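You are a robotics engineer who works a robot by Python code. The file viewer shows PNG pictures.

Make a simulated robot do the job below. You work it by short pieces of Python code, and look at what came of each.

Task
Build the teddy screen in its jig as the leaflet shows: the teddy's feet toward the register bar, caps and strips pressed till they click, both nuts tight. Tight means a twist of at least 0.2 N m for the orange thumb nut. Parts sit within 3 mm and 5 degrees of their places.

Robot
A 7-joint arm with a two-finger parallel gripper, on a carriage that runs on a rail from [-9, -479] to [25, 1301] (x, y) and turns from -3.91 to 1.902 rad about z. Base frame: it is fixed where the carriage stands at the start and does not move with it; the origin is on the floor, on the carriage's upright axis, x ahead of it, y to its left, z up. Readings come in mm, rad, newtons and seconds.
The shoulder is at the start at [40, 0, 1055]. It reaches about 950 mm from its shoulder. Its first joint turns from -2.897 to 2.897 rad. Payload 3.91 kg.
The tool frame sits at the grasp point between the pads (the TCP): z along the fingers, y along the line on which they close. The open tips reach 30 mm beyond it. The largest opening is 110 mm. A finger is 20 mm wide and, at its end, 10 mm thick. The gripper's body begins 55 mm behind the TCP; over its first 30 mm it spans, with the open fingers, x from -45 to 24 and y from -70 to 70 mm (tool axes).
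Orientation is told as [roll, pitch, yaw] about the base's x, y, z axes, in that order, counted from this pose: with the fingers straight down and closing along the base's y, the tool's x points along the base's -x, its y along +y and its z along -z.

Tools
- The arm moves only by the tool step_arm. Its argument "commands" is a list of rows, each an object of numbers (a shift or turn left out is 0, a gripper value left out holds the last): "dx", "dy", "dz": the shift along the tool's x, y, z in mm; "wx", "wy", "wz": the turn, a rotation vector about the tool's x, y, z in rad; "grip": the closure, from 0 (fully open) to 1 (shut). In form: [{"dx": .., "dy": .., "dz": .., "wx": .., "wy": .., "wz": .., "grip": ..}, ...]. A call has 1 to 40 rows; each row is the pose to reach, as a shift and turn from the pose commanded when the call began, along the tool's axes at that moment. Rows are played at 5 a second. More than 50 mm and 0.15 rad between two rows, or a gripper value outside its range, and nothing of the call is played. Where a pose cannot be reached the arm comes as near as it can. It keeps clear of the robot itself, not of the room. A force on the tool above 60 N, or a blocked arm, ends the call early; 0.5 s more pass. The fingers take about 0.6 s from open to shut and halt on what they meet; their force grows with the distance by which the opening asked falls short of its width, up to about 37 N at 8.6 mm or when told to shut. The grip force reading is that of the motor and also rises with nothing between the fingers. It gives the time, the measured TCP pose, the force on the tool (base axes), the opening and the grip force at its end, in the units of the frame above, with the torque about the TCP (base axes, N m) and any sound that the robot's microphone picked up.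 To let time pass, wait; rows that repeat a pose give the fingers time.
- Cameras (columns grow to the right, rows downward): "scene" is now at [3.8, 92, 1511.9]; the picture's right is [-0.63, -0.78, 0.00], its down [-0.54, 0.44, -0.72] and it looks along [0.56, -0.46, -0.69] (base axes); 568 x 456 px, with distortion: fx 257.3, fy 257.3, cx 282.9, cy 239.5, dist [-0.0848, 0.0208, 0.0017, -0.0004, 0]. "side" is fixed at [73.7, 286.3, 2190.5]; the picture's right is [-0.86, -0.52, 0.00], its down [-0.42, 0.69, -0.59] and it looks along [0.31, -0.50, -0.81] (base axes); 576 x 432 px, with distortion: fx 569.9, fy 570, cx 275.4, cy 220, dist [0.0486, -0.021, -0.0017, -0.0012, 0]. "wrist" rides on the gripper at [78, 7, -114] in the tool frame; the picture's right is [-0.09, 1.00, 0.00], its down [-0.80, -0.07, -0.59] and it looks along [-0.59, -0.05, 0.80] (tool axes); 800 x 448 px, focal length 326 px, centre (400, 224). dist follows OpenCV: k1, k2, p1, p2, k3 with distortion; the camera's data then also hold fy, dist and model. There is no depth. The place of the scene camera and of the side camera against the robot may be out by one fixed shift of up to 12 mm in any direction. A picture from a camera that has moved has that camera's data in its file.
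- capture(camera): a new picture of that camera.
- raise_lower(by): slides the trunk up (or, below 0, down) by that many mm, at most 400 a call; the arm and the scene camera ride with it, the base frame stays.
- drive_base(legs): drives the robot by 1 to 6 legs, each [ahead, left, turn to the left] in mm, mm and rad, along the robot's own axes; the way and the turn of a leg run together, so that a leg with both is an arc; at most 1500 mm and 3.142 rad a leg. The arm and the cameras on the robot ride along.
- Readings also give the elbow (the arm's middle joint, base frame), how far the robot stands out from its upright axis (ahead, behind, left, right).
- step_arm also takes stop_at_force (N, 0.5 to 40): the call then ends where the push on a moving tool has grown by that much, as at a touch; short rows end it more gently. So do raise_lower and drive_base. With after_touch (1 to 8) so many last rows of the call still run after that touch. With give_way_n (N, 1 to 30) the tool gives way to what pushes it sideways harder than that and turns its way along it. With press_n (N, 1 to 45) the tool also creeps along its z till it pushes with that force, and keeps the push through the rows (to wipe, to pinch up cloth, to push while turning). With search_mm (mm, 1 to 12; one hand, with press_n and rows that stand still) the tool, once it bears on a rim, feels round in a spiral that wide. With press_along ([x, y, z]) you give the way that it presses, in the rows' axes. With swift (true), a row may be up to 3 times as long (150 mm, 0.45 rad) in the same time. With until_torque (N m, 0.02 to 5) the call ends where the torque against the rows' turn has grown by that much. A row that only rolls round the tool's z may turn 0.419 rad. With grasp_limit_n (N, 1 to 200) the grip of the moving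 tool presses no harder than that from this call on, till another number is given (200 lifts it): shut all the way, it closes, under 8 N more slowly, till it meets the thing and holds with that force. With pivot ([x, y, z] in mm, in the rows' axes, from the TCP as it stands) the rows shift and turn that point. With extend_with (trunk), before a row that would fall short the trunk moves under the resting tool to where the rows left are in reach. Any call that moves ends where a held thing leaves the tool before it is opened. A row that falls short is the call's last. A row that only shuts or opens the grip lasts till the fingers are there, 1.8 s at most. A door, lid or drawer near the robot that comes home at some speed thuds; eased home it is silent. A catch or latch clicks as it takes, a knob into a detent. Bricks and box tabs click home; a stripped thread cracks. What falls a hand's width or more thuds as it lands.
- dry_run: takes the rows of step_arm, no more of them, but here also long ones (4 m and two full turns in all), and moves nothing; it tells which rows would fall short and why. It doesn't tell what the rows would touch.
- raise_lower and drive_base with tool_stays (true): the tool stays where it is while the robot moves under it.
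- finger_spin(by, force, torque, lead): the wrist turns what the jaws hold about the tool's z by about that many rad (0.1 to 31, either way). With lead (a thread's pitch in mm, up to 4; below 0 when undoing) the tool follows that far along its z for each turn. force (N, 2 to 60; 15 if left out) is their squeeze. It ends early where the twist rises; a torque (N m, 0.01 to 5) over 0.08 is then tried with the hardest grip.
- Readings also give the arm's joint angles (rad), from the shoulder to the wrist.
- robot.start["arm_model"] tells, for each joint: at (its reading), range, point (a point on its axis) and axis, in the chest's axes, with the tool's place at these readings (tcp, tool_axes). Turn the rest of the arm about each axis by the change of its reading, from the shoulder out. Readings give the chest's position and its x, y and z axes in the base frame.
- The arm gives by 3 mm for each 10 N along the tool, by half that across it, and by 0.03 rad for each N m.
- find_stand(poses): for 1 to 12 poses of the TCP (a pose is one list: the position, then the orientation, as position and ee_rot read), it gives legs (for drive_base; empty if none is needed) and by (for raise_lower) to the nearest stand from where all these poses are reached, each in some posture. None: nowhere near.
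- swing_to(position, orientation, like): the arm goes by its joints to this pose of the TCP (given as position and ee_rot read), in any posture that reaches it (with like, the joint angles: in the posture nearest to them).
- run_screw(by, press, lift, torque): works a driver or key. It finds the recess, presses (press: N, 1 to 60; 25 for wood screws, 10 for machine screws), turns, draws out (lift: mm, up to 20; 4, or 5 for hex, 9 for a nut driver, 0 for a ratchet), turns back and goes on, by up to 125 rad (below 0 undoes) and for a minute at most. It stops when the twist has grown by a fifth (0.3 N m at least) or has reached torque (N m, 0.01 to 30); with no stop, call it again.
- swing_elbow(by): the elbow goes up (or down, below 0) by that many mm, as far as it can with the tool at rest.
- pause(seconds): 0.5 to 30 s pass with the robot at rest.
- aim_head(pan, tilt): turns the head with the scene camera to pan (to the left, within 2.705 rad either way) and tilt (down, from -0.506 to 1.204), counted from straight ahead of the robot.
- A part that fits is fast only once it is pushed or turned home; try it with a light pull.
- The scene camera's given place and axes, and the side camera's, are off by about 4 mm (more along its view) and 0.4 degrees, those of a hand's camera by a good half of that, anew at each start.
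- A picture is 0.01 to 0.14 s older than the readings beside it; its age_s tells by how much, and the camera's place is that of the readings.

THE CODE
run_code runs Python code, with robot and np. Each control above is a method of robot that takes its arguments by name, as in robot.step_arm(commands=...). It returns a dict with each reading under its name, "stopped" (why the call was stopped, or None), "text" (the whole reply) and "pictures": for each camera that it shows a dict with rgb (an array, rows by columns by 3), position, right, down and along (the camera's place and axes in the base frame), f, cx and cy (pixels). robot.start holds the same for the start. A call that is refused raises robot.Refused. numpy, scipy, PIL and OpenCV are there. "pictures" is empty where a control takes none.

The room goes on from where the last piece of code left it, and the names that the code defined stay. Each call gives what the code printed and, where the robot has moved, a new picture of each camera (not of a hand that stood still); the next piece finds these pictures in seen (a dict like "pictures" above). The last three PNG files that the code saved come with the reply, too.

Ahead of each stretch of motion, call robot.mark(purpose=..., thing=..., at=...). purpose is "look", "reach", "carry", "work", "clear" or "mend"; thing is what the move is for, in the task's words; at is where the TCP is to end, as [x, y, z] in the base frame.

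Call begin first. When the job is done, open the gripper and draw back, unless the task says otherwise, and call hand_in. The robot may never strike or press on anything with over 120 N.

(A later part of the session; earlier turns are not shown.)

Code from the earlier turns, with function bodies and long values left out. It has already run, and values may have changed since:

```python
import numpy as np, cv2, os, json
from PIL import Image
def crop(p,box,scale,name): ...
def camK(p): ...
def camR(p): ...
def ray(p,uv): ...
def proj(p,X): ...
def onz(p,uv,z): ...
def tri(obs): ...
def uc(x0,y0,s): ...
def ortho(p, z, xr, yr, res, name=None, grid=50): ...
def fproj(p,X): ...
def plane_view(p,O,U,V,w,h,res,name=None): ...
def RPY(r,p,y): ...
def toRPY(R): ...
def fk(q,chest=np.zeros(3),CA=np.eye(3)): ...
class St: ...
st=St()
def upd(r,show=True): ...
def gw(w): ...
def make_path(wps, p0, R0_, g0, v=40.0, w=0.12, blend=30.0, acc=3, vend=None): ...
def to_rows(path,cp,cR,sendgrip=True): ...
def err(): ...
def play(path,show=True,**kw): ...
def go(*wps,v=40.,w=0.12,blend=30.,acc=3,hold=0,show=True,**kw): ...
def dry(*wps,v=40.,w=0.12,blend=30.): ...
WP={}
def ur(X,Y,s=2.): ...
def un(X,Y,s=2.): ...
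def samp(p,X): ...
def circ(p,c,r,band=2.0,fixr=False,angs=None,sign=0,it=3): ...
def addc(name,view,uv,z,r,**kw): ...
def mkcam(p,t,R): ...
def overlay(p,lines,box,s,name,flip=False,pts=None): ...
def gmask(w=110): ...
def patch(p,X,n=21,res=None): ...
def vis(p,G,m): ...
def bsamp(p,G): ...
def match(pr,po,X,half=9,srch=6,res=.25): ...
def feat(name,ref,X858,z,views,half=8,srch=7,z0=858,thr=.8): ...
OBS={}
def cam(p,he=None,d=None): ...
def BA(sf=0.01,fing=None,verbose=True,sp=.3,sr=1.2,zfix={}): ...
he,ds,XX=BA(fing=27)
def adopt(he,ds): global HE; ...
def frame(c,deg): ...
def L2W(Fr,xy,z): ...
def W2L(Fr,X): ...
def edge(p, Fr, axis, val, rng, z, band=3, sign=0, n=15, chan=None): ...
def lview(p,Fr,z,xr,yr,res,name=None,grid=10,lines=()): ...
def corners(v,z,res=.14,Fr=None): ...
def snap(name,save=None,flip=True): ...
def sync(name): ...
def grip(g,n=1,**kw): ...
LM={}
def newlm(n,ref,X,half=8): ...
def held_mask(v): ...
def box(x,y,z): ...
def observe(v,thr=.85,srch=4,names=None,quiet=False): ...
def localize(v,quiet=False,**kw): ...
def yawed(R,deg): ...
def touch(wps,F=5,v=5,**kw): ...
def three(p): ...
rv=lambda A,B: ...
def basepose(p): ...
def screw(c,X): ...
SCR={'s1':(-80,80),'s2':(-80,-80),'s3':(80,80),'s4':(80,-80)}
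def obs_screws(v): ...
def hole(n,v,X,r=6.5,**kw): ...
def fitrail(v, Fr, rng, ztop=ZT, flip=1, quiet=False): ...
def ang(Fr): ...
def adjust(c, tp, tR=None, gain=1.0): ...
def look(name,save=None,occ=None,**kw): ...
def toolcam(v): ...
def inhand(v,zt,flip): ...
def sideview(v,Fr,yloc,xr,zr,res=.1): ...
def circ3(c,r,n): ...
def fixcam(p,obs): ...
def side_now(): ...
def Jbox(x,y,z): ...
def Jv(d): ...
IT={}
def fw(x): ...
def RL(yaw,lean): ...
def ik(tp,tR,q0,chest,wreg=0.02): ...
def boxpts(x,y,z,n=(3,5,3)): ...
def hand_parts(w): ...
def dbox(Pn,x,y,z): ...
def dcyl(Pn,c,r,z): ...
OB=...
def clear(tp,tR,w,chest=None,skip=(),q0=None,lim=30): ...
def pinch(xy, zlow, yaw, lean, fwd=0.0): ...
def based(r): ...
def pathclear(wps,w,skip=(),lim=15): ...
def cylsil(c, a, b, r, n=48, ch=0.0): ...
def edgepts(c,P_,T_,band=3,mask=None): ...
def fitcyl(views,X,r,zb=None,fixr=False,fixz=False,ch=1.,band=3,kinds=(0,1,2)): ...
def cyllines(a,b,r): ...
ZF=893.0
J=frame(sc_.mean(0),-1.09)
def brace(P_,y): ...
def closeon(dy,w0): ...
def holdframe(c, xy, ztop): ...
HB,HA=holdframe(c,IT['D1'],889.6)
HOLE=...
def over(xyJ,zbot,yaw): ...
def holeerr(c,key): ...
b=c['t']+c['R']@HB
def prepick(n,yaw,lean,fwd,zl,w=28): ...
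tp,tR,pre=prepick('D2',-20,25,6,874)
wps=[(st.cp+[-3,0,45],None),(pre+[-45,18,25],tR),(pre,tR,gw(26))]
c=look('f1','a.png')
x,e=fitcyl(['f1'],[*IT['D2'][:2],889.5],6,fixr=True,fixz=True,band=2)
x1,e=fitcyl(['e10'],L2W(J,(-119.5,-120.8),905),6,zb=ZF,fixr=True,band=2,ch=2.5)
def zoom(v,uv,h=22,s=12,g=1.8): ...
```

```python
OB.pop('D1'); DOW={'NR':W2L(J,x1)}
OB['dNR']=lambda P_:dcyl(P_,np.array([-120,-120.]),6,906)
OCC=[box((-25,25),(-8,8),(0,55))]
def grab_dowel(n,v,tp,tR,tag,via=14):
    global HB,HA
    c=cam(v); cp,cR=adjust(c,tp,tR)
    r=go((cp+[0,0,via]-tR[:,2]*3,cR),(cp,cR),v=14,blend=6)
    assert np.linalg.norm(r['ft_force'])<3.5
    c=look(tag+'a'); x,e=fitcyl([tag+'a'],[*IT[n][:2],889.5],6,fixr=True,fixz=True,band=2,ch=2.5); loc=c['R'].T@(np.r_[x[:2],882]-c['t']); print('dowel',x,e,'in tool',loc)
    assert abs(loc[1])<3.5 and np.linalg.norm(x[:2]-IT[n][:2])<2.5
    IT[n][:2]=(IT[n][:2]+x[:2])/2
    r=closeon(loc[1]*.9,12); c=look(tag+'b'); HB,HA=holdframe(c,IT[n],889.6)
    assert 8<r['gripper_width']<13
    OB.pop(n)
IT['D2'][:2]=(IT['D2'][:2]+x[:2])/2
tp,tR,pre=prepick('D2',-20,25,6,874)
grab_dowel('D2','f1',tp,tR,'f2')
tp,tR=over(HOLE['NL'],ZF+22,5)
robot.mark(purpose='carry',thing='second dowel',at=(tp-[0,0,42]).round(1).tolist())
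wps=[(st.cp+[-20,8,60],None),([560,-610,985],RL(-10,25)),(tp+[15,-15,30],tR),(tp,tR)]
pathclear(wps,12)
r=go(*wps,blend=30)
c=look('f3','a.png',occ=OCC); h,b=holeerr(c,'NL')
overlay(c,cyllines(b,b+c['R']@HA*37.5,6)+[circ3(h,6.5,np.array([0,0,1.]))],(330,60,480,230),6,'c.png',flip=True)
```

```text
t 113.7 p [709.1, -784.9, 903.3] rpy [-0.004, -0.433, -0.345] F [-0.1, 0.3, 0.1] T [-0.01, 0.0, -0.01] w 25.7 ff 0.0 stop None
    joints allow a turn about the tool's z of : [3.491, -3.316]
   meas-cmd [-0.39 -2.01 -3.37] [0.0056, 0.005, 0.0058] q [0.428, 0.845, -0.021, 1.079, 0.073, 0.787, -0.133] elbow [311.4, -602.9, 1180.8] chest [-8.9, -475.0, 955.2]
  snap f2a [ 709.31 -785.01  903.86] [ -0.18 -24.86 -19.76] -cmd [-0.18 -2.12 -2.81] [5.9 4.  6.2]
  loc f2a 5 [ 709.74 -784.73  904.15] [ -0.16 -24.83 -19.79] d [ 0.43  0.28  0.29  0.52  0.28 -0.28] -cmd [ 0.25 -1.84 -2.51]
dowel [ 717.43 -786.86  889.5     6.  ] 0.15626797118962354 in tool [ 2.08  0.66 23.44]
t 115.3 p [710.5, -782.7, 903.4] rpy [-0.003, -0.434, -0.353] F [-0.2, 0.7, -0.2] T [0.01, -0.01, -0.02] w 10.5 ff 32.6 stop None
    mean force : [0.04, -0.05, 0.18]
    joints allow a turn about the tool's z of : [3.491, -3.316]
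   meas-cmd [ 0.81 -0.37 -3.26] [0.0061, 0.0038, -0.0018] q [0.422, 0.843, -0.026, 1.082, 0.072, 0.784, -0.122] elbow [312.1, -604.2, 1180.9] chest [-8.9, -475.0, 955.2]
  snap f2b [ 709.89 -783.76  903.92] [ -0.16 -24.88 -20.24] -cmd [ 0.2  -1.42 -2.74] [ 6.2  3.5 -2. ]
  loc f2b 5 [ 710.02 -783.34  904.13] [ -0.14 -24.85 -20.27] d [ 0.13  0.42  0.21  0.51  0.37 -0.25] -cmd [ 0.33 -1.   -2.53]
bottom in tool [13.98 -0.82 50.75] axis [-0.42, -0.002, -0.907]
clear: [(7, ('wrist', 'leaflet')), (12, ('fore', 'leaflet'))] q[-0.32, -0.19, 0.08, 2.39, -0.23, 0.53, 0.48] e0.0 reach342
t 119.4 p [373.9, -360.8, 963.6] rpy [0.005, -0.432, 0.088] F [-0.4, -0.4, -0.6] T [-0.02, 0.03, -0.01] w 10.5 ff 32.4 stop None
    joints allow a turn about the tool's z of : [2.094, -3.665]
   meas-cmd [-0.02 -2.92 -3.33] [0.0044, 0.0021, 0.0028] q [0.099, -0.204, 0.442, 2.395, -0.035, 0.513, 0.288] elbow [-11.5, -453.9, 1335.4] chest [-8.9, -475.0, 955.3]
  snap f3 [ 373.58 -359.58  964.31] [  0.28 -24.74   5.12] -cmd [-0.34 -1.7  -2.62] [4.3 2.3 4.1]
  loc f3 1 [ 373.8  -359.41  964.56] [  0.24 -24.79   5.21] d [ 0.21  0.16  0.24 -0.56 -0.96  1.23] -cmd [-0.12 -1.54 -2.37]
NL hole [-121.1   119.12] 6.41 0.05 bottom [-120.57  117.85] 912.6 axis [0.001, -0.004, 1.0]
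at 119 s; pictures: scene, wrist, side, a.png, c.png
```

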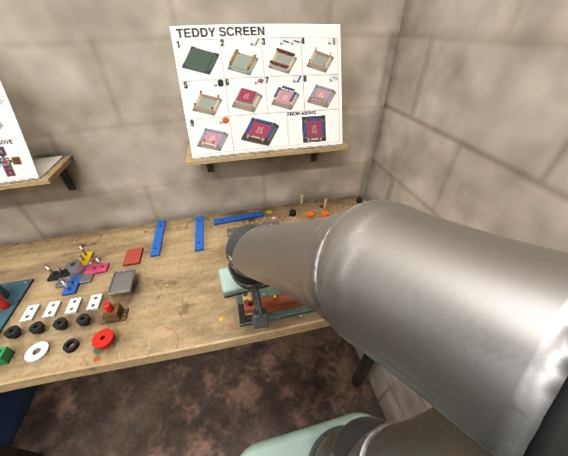

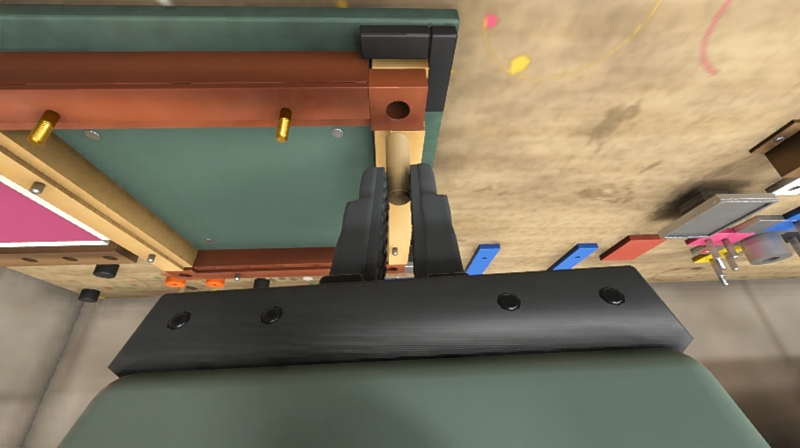

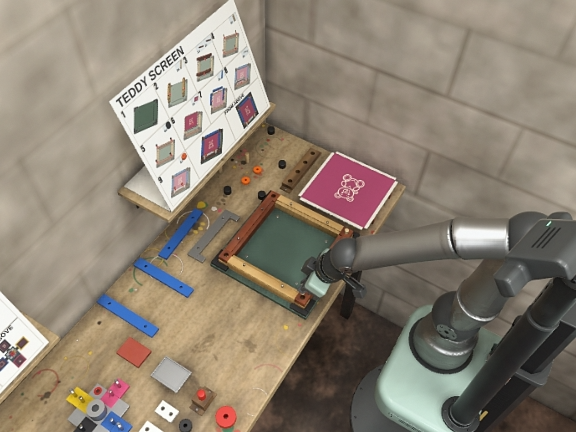

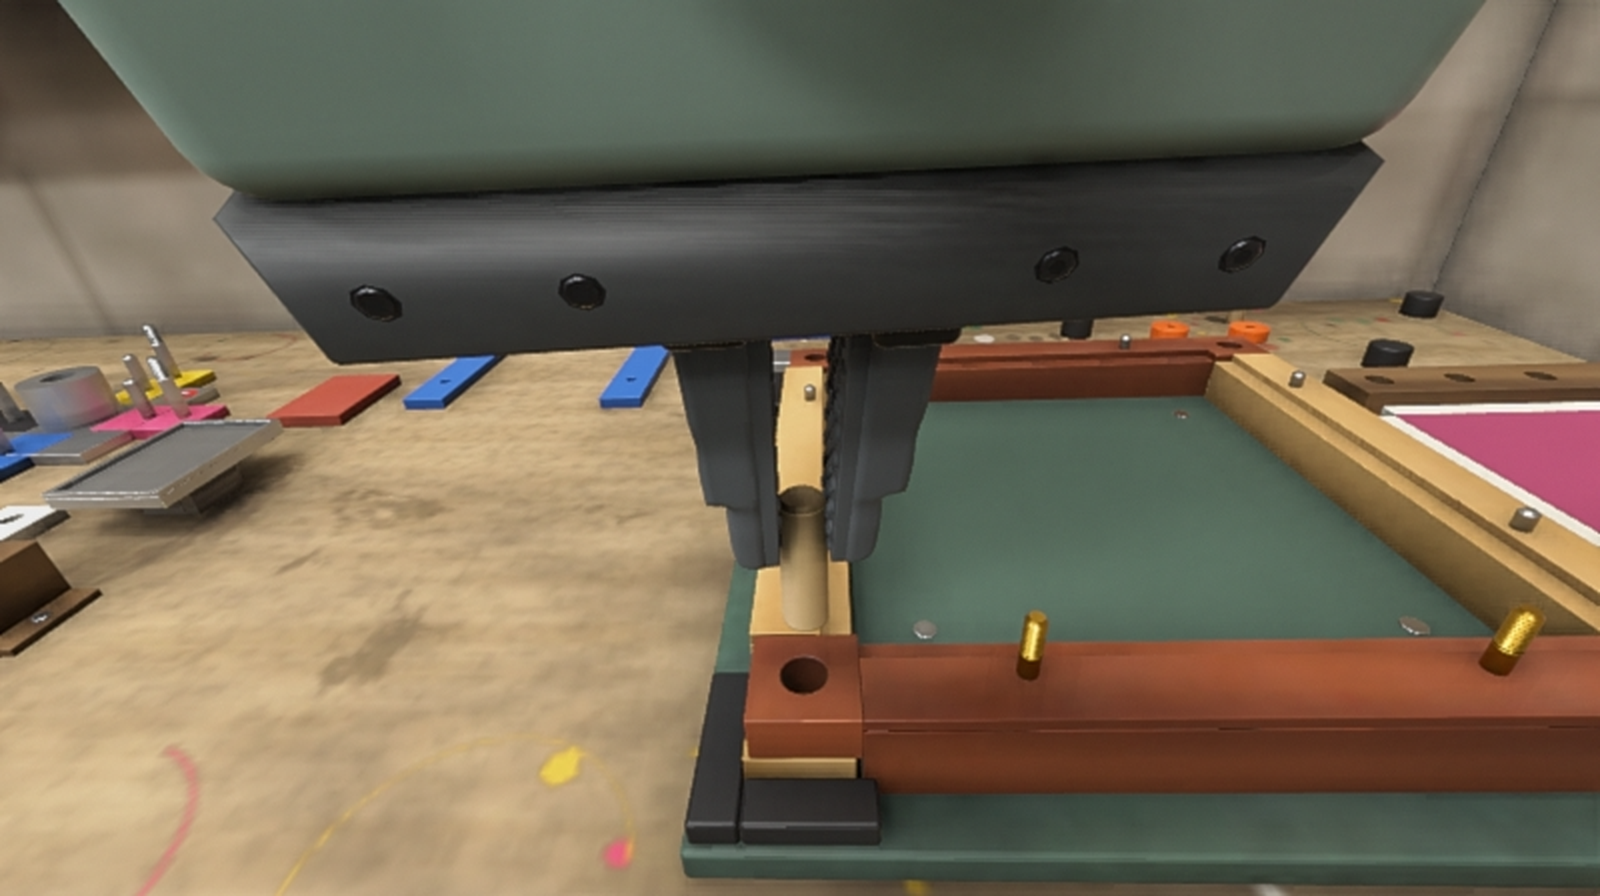

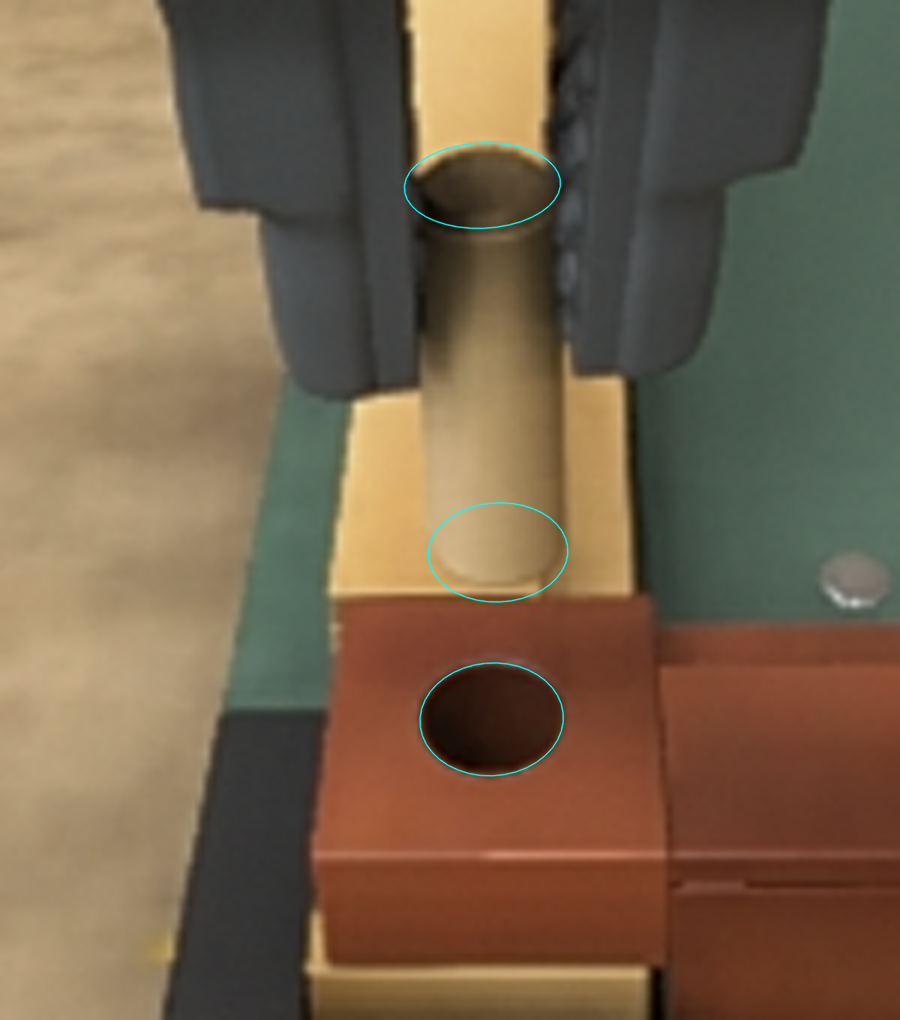

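```python
def pathclear(wps,w,skip=(),lim=20,need=None):
    path=make_path(wps,st.cp,st.cR,st.grip); ch=np.array(st.r['chest position']); q=np.array(st.r['joint angles']); worst={}
    for p_,R_,g_ in path:
        q,e=ik(p_,R_,q,ch); res,info=clear(p_,R_,110*(1-g_) if w is None else w,ch,skip,q0=q,lim=lim)
        if e>1: print('ik',e)
        for d,k,o in res: worst[(k,o)]=min(worst.get((k,o),99),d)
    print('clear:',sorted((d,k) for k,d in worst.items())[:7],info)
    bad=[(k,d) for k,d in worst.items() if k[0]!='fing' and d<(12 if need is None else need)]
    assert not bad,bad
HB=HB+c['R'].T@np.array([1.0,0.45,0])
h,b=holeerr(c,'NL')
d=h-b; d[2]=ZF+5-b[2]
r=go((st.cp+d*[1,1,.4],None),(st.cp+d,None),v=8,blend=3,acc=2)
c=look('f4',occ=OCC); b=c['t']+c['R']@HB; print(W2L(J,b),b[2],W2L(J,h))
e=(h-b)*[1,1,0]*.7
r=touch([(st.cp+e+[0,0,-2],None),(st.cp+e+[0,0,-13],None)],F=6,v=4)
if not r['stopped']:
    r=touch([(st.cp+Jv((0.2,2.2,-2)),None),(st.cp+Jv((0.2,2.2,-12)),None)],F=8,v=3)
c=look('f5','a.png',occ=OCC); b=c['t']+c['R']@HB; print(W2L(J,b),b[2])
```

```text
NL hole [-121.1   119.12] 6.41 0.05 bottom [-119.58  118.32] 912.6 axis [0.001, -0.004, 1.0]
t 120.5 p [372.2, -356.0, 951.3] rpy [0.006, -0.433, 0.094] F [0.0, 0.0, 0.1] T [0.02, 0.02, 0.03] w 10.5 ff 32.8 stop None
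    joints allow a turn about the tool's z of : [2.269, -3.665]
   meas-cmd [-0.21  1.04 -1.01] [0.0054, 0.0012, 0.0093] q [0.108, -0.185, 0.464, 2.419, -0.059, 0.469, 0.323] elbow [-4.2, -455.0, 1335.7] chest [-8.8, -474.9, 955.3]
  snap f4 [ 372.29 -356.41  951.48] [  0.35 -24.81   5.2 ] -cmd [-0.12  0.63 -0.83] [5.4 1.2 6. ]
  loc f4 1 [ 371.87 -356.74  951.47] [  0.34 -24.79   5.16] d [-0.41 -0.33 -0.01 -0.19  0.26 -0.78] -cmd [-0.53  0.3  -0.84]
[-121.56  121.03] 899.5311525036632 [-121.1   119.12]
t 121.7 p [371.8, -359.4, 937.2] rpy [0.007, -0.434, 0.088] F [0.2, 1.3, 0.9] T [0.03, -0.01, -0.01] w 10.5 ff 32.9 stop None
    joints allow a turn about the tool's z of : [2.618, -3.665]
t 123.0 p [371.5, -357.5, 926.0] rpy [0.005, -0.431, 0.09] F [-0.1, 0.5, 0.3] T [-0.01, -0.01, 0.01] w 10.5 ff 32.7 stop None
    joints allow a turn about the tool's z of : [2.967, -3.665]
  snap f5 [ 371.91 -357.46  926.22] [  0.33 -24.75   5.09] -cmd [-1.03 -1.27 -1.09] [5.  2.2 4. ]
  loc f5 2 [ 368.09 -357.5   926.29] [  0.31 -24.78   5.11] d [-3.82 -0.04  0.07 -0.15 -0.51  0.1 ] -cmd [-4.85 -1.31 -1.02]
[-125.34  120.17] 874.3478574221407
at 123 s; pictures: scene, wrist, side, a.png
```

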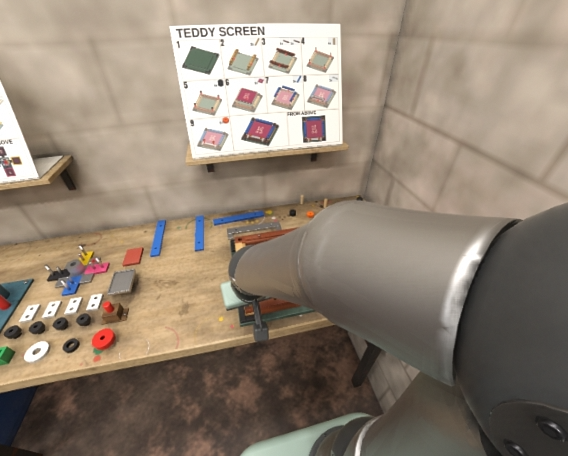

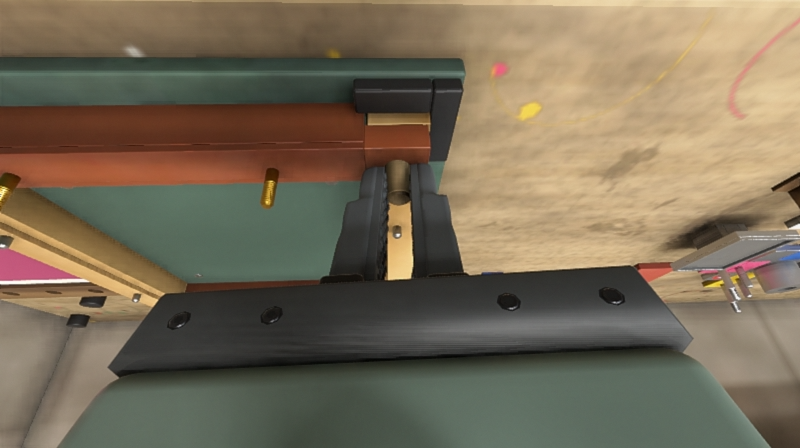

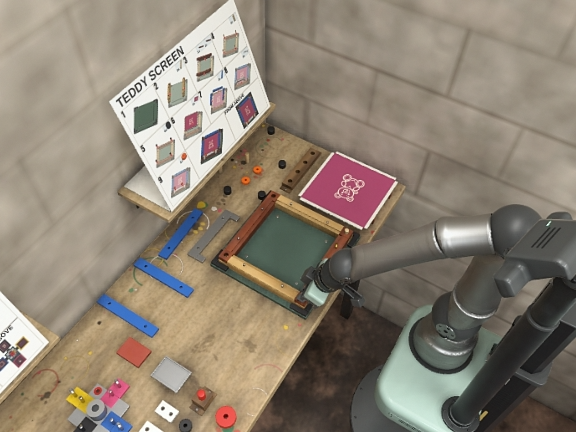

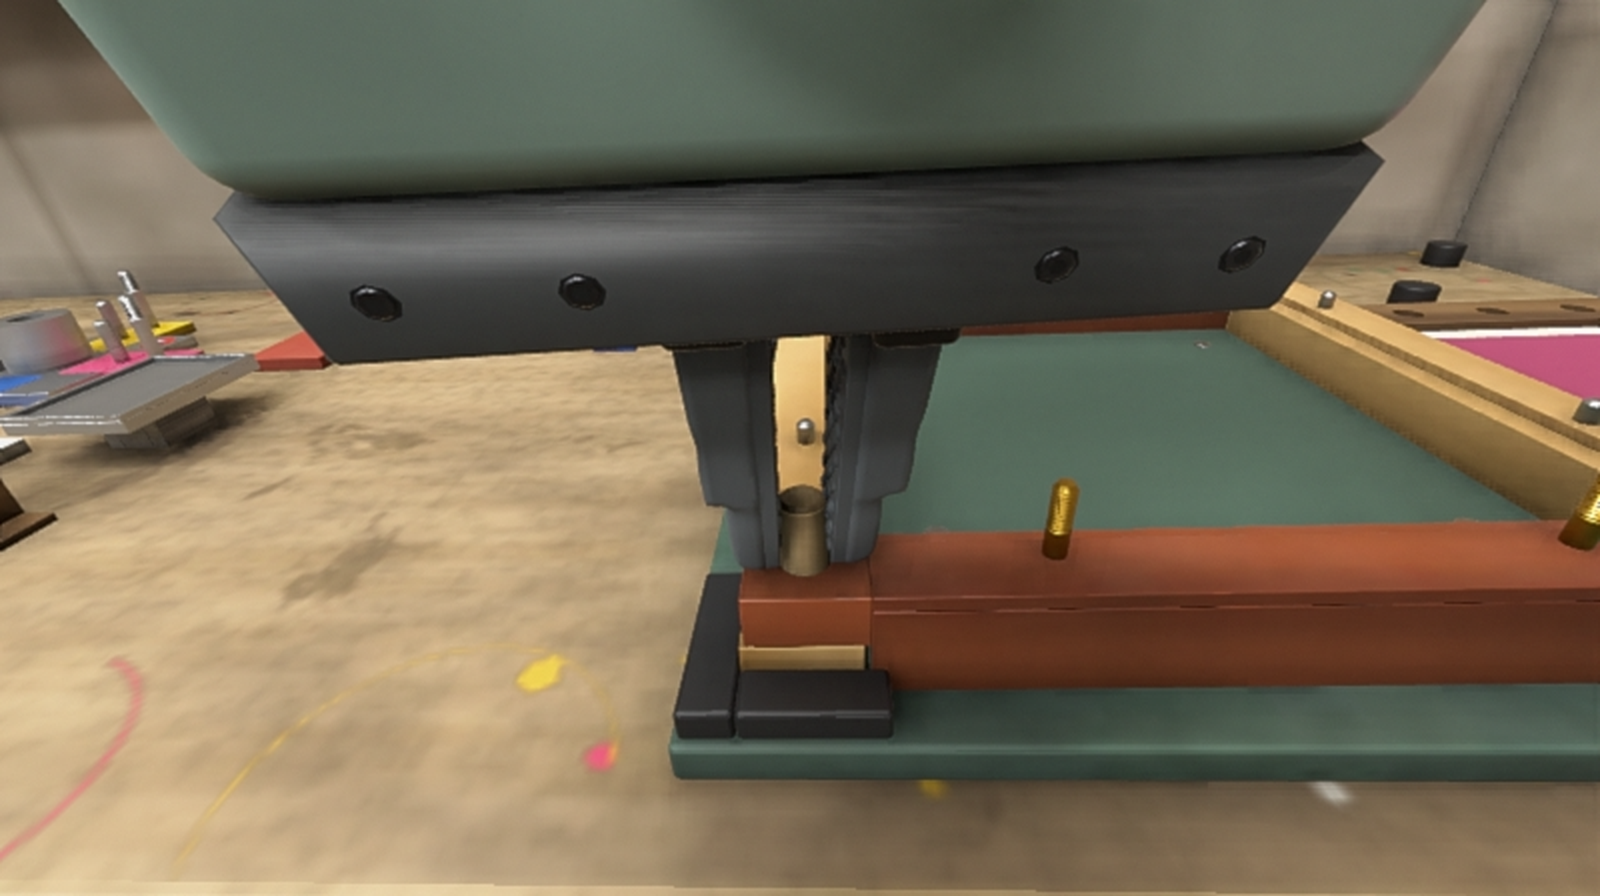

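```python
LM['smudge']['dead']=True
def hidden(c,X):
    for k in ('frame_in',):
        t=(ZF+1-X[2])/(c['position'][2]-X[2]); q=W2L(J,X+(c['position']-X)*t)
        return np.abs(q).max()>98
def obs_screws(v):
    c=cam(v); m=held_mask(v); out=[]
    for n in SCR:
        X=XX[n]; OBS[n].pop(v,None)
        if NOSCREW or hidden(c,X) or np.linalg.norm(X-c['position'])>450 or not vis(c,patch(c,X,5,2.2),m): continue
        s=screw(c,X)
        if s is not None and 3.6<s[1]<5.2 and np.linalg.norm(s[0]-X)<2.5: OBS[n][v]=fproj(c,s[0])[0]; out.append((n,(s[0]-X)[:2].round(1).tolist(),round(float(s[1]),1)))
    return out
NOSCREW=False
obs_screws('f5'); WP['f5'].pop('d')
robot.mark(purpose='clear',thing='second dowel',at=[368,-357,975])
r=grip(gw(28),2)
c=look('f6'); x1,e=fitcyl(['f6'],L2W(J,(-120.8,120.3),906),6,zb=ZF,fixr=True,band=2,ch=2.5); print('dowel',W2L(J,x1),x1,e); DOW['NL']=W2L(J,x1)
overlay(c,cyllines((x1[0],x1[1],ZF),x1[:3],6),(350,120,450,220),8,'c.png',flip=True)
OB['dNL']=lambda P_:dcyl(P_,np.array([-120,120.]),6,906)
tp,tR,pre=prepick('D3',-15,40,4,873)
robot.mark(purpose='reach',thing='third dowel',at=tp.round(1).tolist())
wps=[(st.cp+[-3,0,45],None),([590,-590,990],RL(-10,35)),(pre+[-40,10,12],tR),(pre,tR,gw(26))]
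pathclear(wps+[(tp,tR)],None,skip=('D3','dNL'))
r=go(*wps,blend=30)
c=look('g1','a.png'); x,e=fitcyl(['g1'],[*IT['D3'][:2],889.5],6,fixr=True,fixz=True,band=2,ch=2.5); print(x,IT['D3'],e)
```

```text
t 123.8 p [371.5, -357.5, 926.0] rpy [0.006, -0.434, 0.09] F [-0.1, 0.3, -0.1] T [-0.02, 0.0, -0.01] w 28.5 ff 0.1 stop None
    mean force : [0.24, -0.22, -0.09]
    joints allow a turn about the tool's z of : [2.967, -3.665]
   meas-cmd [-1.44 -1.32 -1.31] [0.0055, 0.0002, 0.0053] q [0.141, -0.129, 0.511, 2.457, -0.14, 0.382, 0.41] elbow [17.2, -455.2, 1334.6] chest [-8.9, -475.0, 955.3]
  snap f6 [ 372.05 -357.37  926.32] [  0.36 -24.84   5.1 ] -cmd [-0.89 -1.18 -0.99] [5.7 0.6 4.3]
  loc f6 1 [ 372.1  -357.2   926.19] [  0.38 -24.83   5.11] d [ 0.05  0.17 -0.13  0.3   0.2   0.37] -cmd [-0.84 -1.02 -1.12]
dowel [-119.64  120.39] [ 383.31 -355.9   905.99    6.  ] 0.2092445218343511
clear: [(12, ('fore', 'leaflet')), (15, ('fore', 'shelf')), (15, ('wrist', 'leaflet')), (16, ('fing', 'frame')), (18, ('wrist', 'shelf'))] q[0.52, 0.83, 0.37, 1.26, -0.52, 0.42, 0.31] e0.0 reach643
t 128.3 p [757.5, -697.1, 932.1] rpy [0.009, -0.692, -0.262] F [0.2, 0.8, 0.1] T [-0.04, 0.03, -0.01] w 26.6 ff 0.1 stop None
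    joints allow a turn about the tool's z of : [3.665, -3.665]
   meas-cmd [ 1.64  0.75 -1.97] [0.0083, 0.0041, 0.0056] q [0.354, 0.75, 0.08, 1.257, -0.028, 0.443, -0.037] elbow [301.4, -571.4, 1207.8] chest [-8.9, -475.0, 955.3]
  snap g1 [ 757.28 -697.41  932.29] [  0.45 -39.69 -14.94] -cmd [ 1.42  0.44 -1.78] [7.3 3.6 6.2]
  loc g1 8 [ 756.99 -697.06  932.96] [  0.41 -39.69 -14.92] d [-0.29  0.36  0.67 -0.5   0.19 -0.17] -cmd [ 1.13  0.79 -1.11]
[ 775.93 -703.34  889.5     6.  ] [ 777.16 -703.56  889.59] 0.18279835042511228
at 128 s; pictures: scene, wrist, side, c.png, a.png
```

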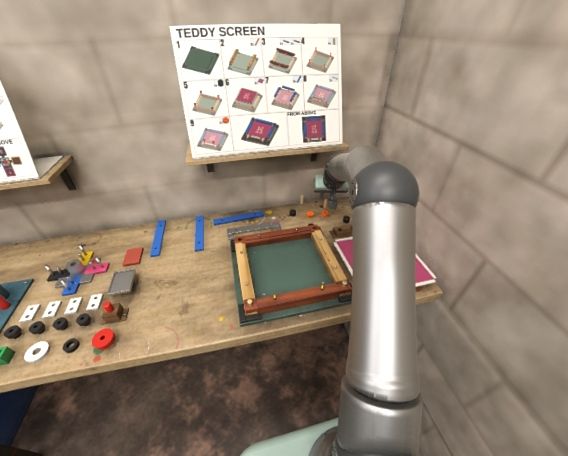

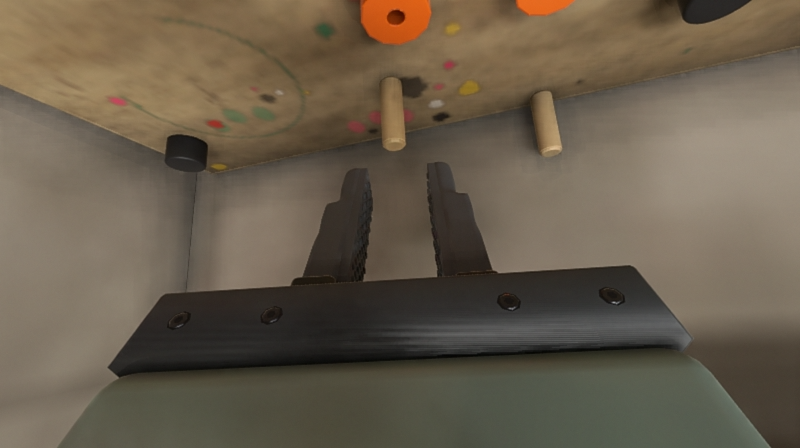

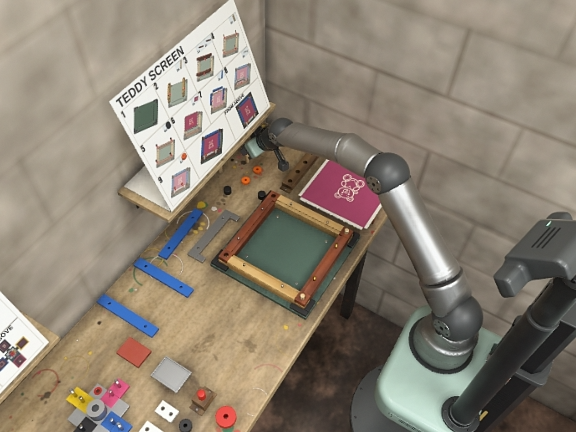

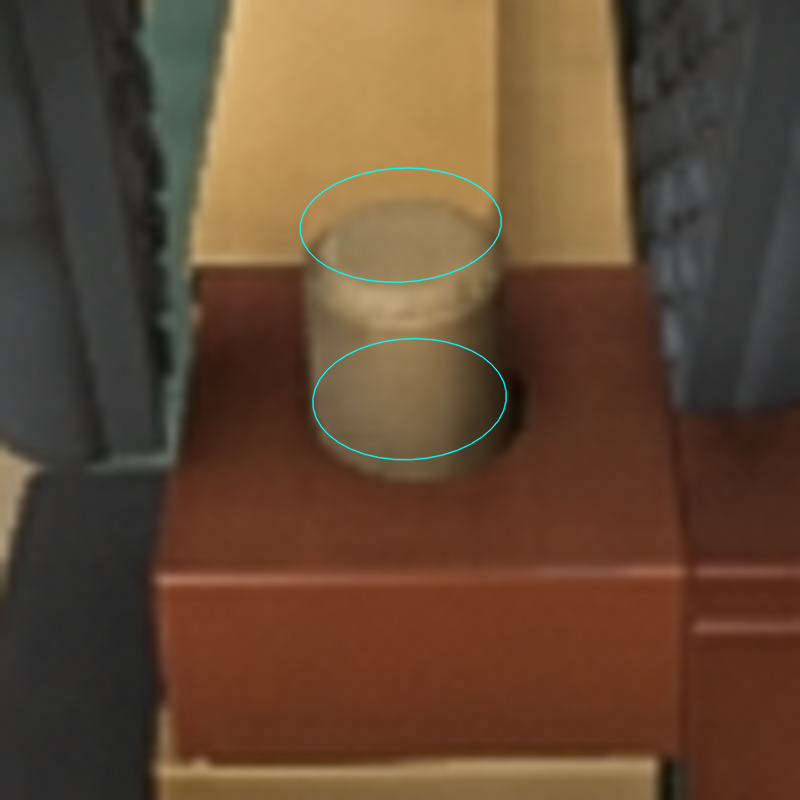

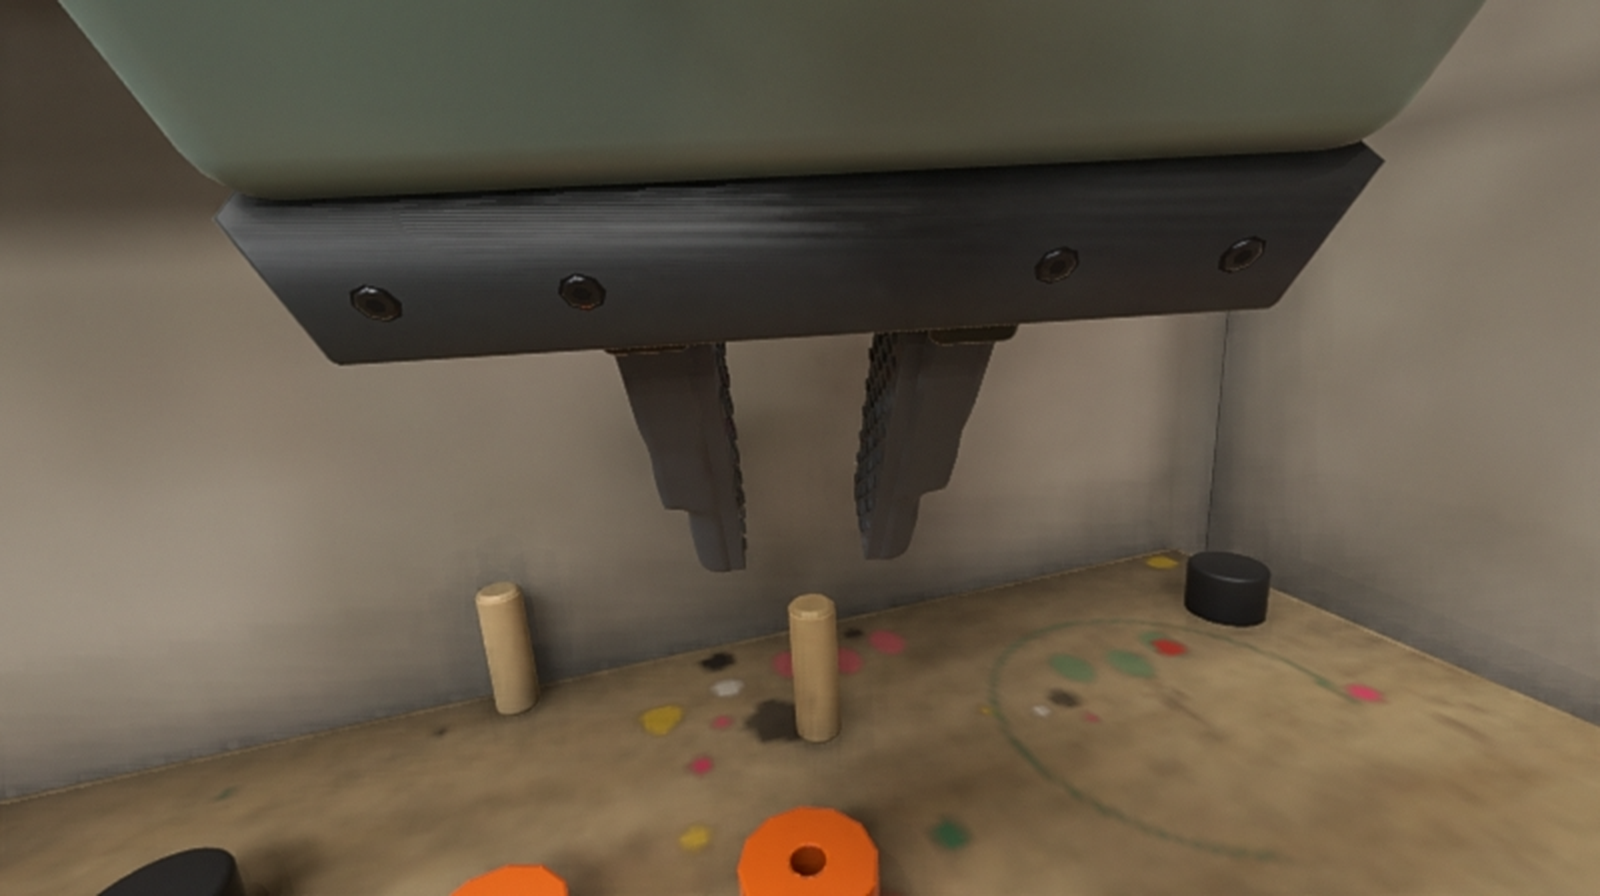

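```python
for n in('D3','D4'):
    x,e=fitcyl(['e3','e4','e5','f1','f2a','g1'],[*IT[n][:2],890],6,fixr=True,band=2,ch=2.5); print(n,x,IT[n],e,W2L(J,x)); IT[n]=x[:3]
tp,tR,pre=prepick('D3',-15,40,4,873)
grab_dowel('D3','g1',tp,tR,'g2')
tp,tR=over(HOLE['FR'],ZF+22,-12)
robot.mark(purpose='carry',thing='third dowel',at=(tp-[0,0,42]).round(1).tolist())
wps=[(st.cp+[-6,2,28],None),(st.cp+[-75,35,62],None),(tp+[12,-8,14],tR),(tp,tR)]
pathclear(wps,12)
r=go(*wps,blend=20,v=35)
c=look('g3','a.png',occ=OCC); h,b=holeerr(c,'FR')
overlay(c,cyllines(b,b+c['R']@HA*37.5,6)+[circ3(h,6.5,np.array([0,0,1.]))],(330,60,480,230),6,'c.png',flip=True)
```

```text
D3 [ 776.34 -703.64  891.46    5.97] [ 777.16 -703.56  889.59] 0.189813797256555 [ 279.94 -219.82]
D4 [ 822.68 -625.34  891.37    6.01] [ 823.85 -624.84  889.44] 0.26974284816628347 [ 324.78 -140.65]
t 129.6 p [761.4, -700.5, 900.4] rpy [-0.001, -0.701, -0.263] F [0.1, -0.2, 0.6] T [-0.01, 0.01, 0.01] w 26.6 ff 0.0 stop None
    joints allow a turn about the tool's z of : [3.665, -3.665]
   meas-cmd [ 0.04  0.22 -1.59] [0.0053, 0.0012, 0.0042] q [0.34, 0.794, 0.059, 1.272, -0.035, 0.374, -0.023] elbow [310.6, -573.3, 1195.4] chest [-8.8, -475.0, 955.3]
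  snap g2a [ 761.11 -700.19  900.58] [ -0.15 -40.26 -15.07] -cmd [-0.25  0.54 -1.41] [3.7 0.  3.2]
  loc g2a 6 [ 761.71 -700.04  901.24] [ -0.16 -40.25 -15.03] d [ 0.59  0.15  0.66 -0.07  0.07  0.58] -cmd [ 0.34  0.69 -0.75]
dowel [ 775.88 -703.36  889.5     6.  ] 0.1643972867251337 in tool [ 1.33  0.53 24.08]
t 131.3 p [761.3, -700.6, 899.9] rpy [-0.001, -0.701, -0.263] F [-0.3, -0.2, -0.6] T [-0.01, -0.01, -0.02] w 10.8 ff 35.7 stop None
    mean force : [0.06, 0.03, 0.22]
    joints allow a turn about the tool's z of : [3.665, -3.665]
   meas-cmd [-0.19 -0.34 -2.08] [0.0053, 0.0012, 0.0042] q [0.34, 0.796, 0.059, 1.272, -0.035, 0.372, -0.023] elbow [309.8, -575.1, 1195.6] chest [-8.9, -475.0, 955.3]
  snap g2b [ 761.25 -700.43  899.39] [ -0.11 -40.23 -15.04] -cmd [-0.23 -0.17 -2.59] [4.2 0.4 4. ]
  loc g2b 6 [ 761.81 -700.17  900.71] [ -0.13 -40.23 -15.  ] d [ 0.56  0.26  1.32 -0.23  0.03  0.53] -cmd [ 0.33  0.09 -1.28]
bottom in tool [20.13  0.59 46.51] axis [-0.646, -0.002, -0.763]
clear: [(9, ('fore', 'leaflet')), (12, ('wrist', 'leaflet')), (19, ('fore', 'shelf'))] q[0.26, 0.29, 0.05, 1.94, -0.06, 0.22, 0.05] e0.0 reach482
Traceback (most recent call last):
  File "code68", line 9, in <module>
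    pathclear(wps,12)
    ~~~~~~~~~^^^^^^^^
  File "code66", line 10, in pathclear
    assert not bad,bad
           ^^^^^^^
AssertionError: [(('fore', 'leaflet'), 9)]
at 131 s; pictures: scene, wrist, side
```

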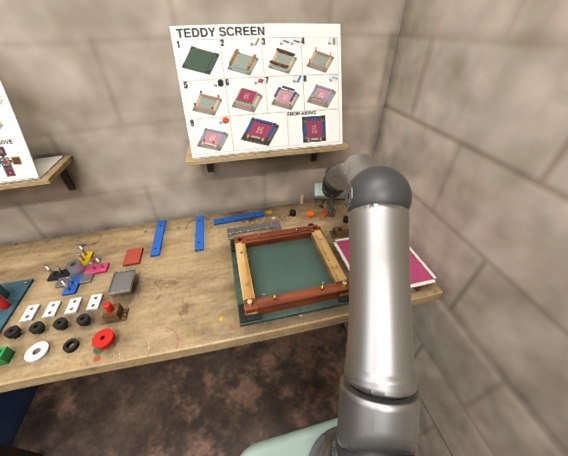

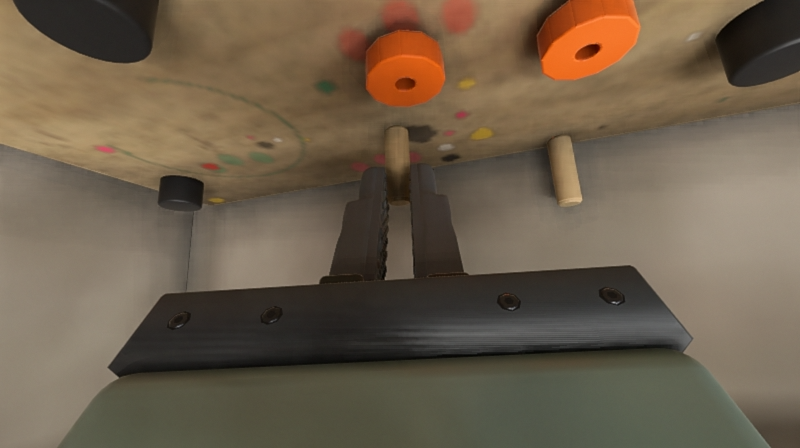

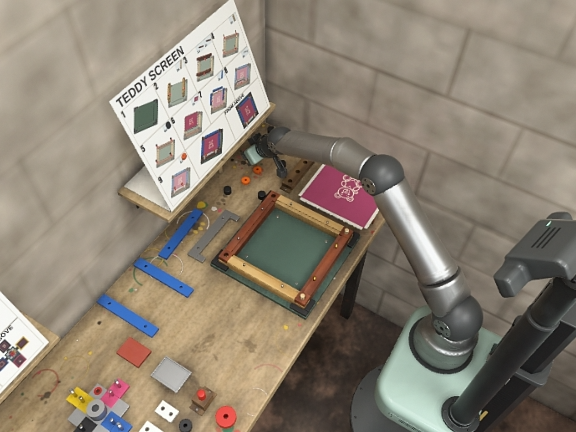

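```python
OB['leaflet']=lambda P_:np.linalg.norm(np.maximum(np.c_[(187+np.maximum(P_[:,2]-1138,0)*0.36-P_[:,0])*.94,np.abs(P_[:,1])-215,1138-P_[:,2]],0),axis=1)
wps=[(st.cp+[-14,4,26],None),(st.cp+[-85,38,60],None),(tp+[12,-8,12],tR),(tp,tR)]
pathclear(wps,12)
r=go(*wps,blend=12,v=35)
c=look('g3','a.png',occ=OCC); h,b=holeerr(c,'FR')
overlay(c,cyllines(b,b+c['R']@HA*38,6)+[circ3(h,6.5,np.array([0,0,1.]))],(330,60,480,230),6,'c.png',flip=True)
```

```text
clear: [] q[0.26, 0.29, 0.05, 1.94, -0.06, 0.22, 0.05] e0.0 reach482
t 133.5 p [603.3, -597.4, 961.5] rpy [0.008, -0.704, -0.214] F [0.4, 0.6, 0.3] T [0.01, -0.01, 0.0] w 10.8 ff 35.4 stop None
    joints allow a turn about the tool's z of : [4.014, -4.014]
   meas-cmd [-0.02  1.24 -2.01] [0.0056, -0.0031, 0.0006] q [0.255, 0.291, 0.051, 1.941, -0.04, 0.206, 0.037] elbow [173.5, -507.1, 1309.1] chest [-8.9, -475.0, 955.3]
  snap g3 [ 602.71 -597.03  961.27] [  0.53 -40.35 -12.38] -cmd [-0.61  1.61 -2.24] [ 6.5 -3.5 -0.6]
  loc g3 8 [ 603.26 -597.16  960.99] [  0.46 -40.35 -12.3 ] d [ 0.55 -0.13 -0.27 -1.01  0.22  0.49] -cmd [-0.06  1.48 -2.51]
FR hole [ 120.82 -121.02] 6.45 0.09 bottom [ 119.42 -119.16] 912.5 axis [-0.003, -0.005, 1.0]
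at 134 s; pictures: scene, wrist, side, a.png, c.png
```

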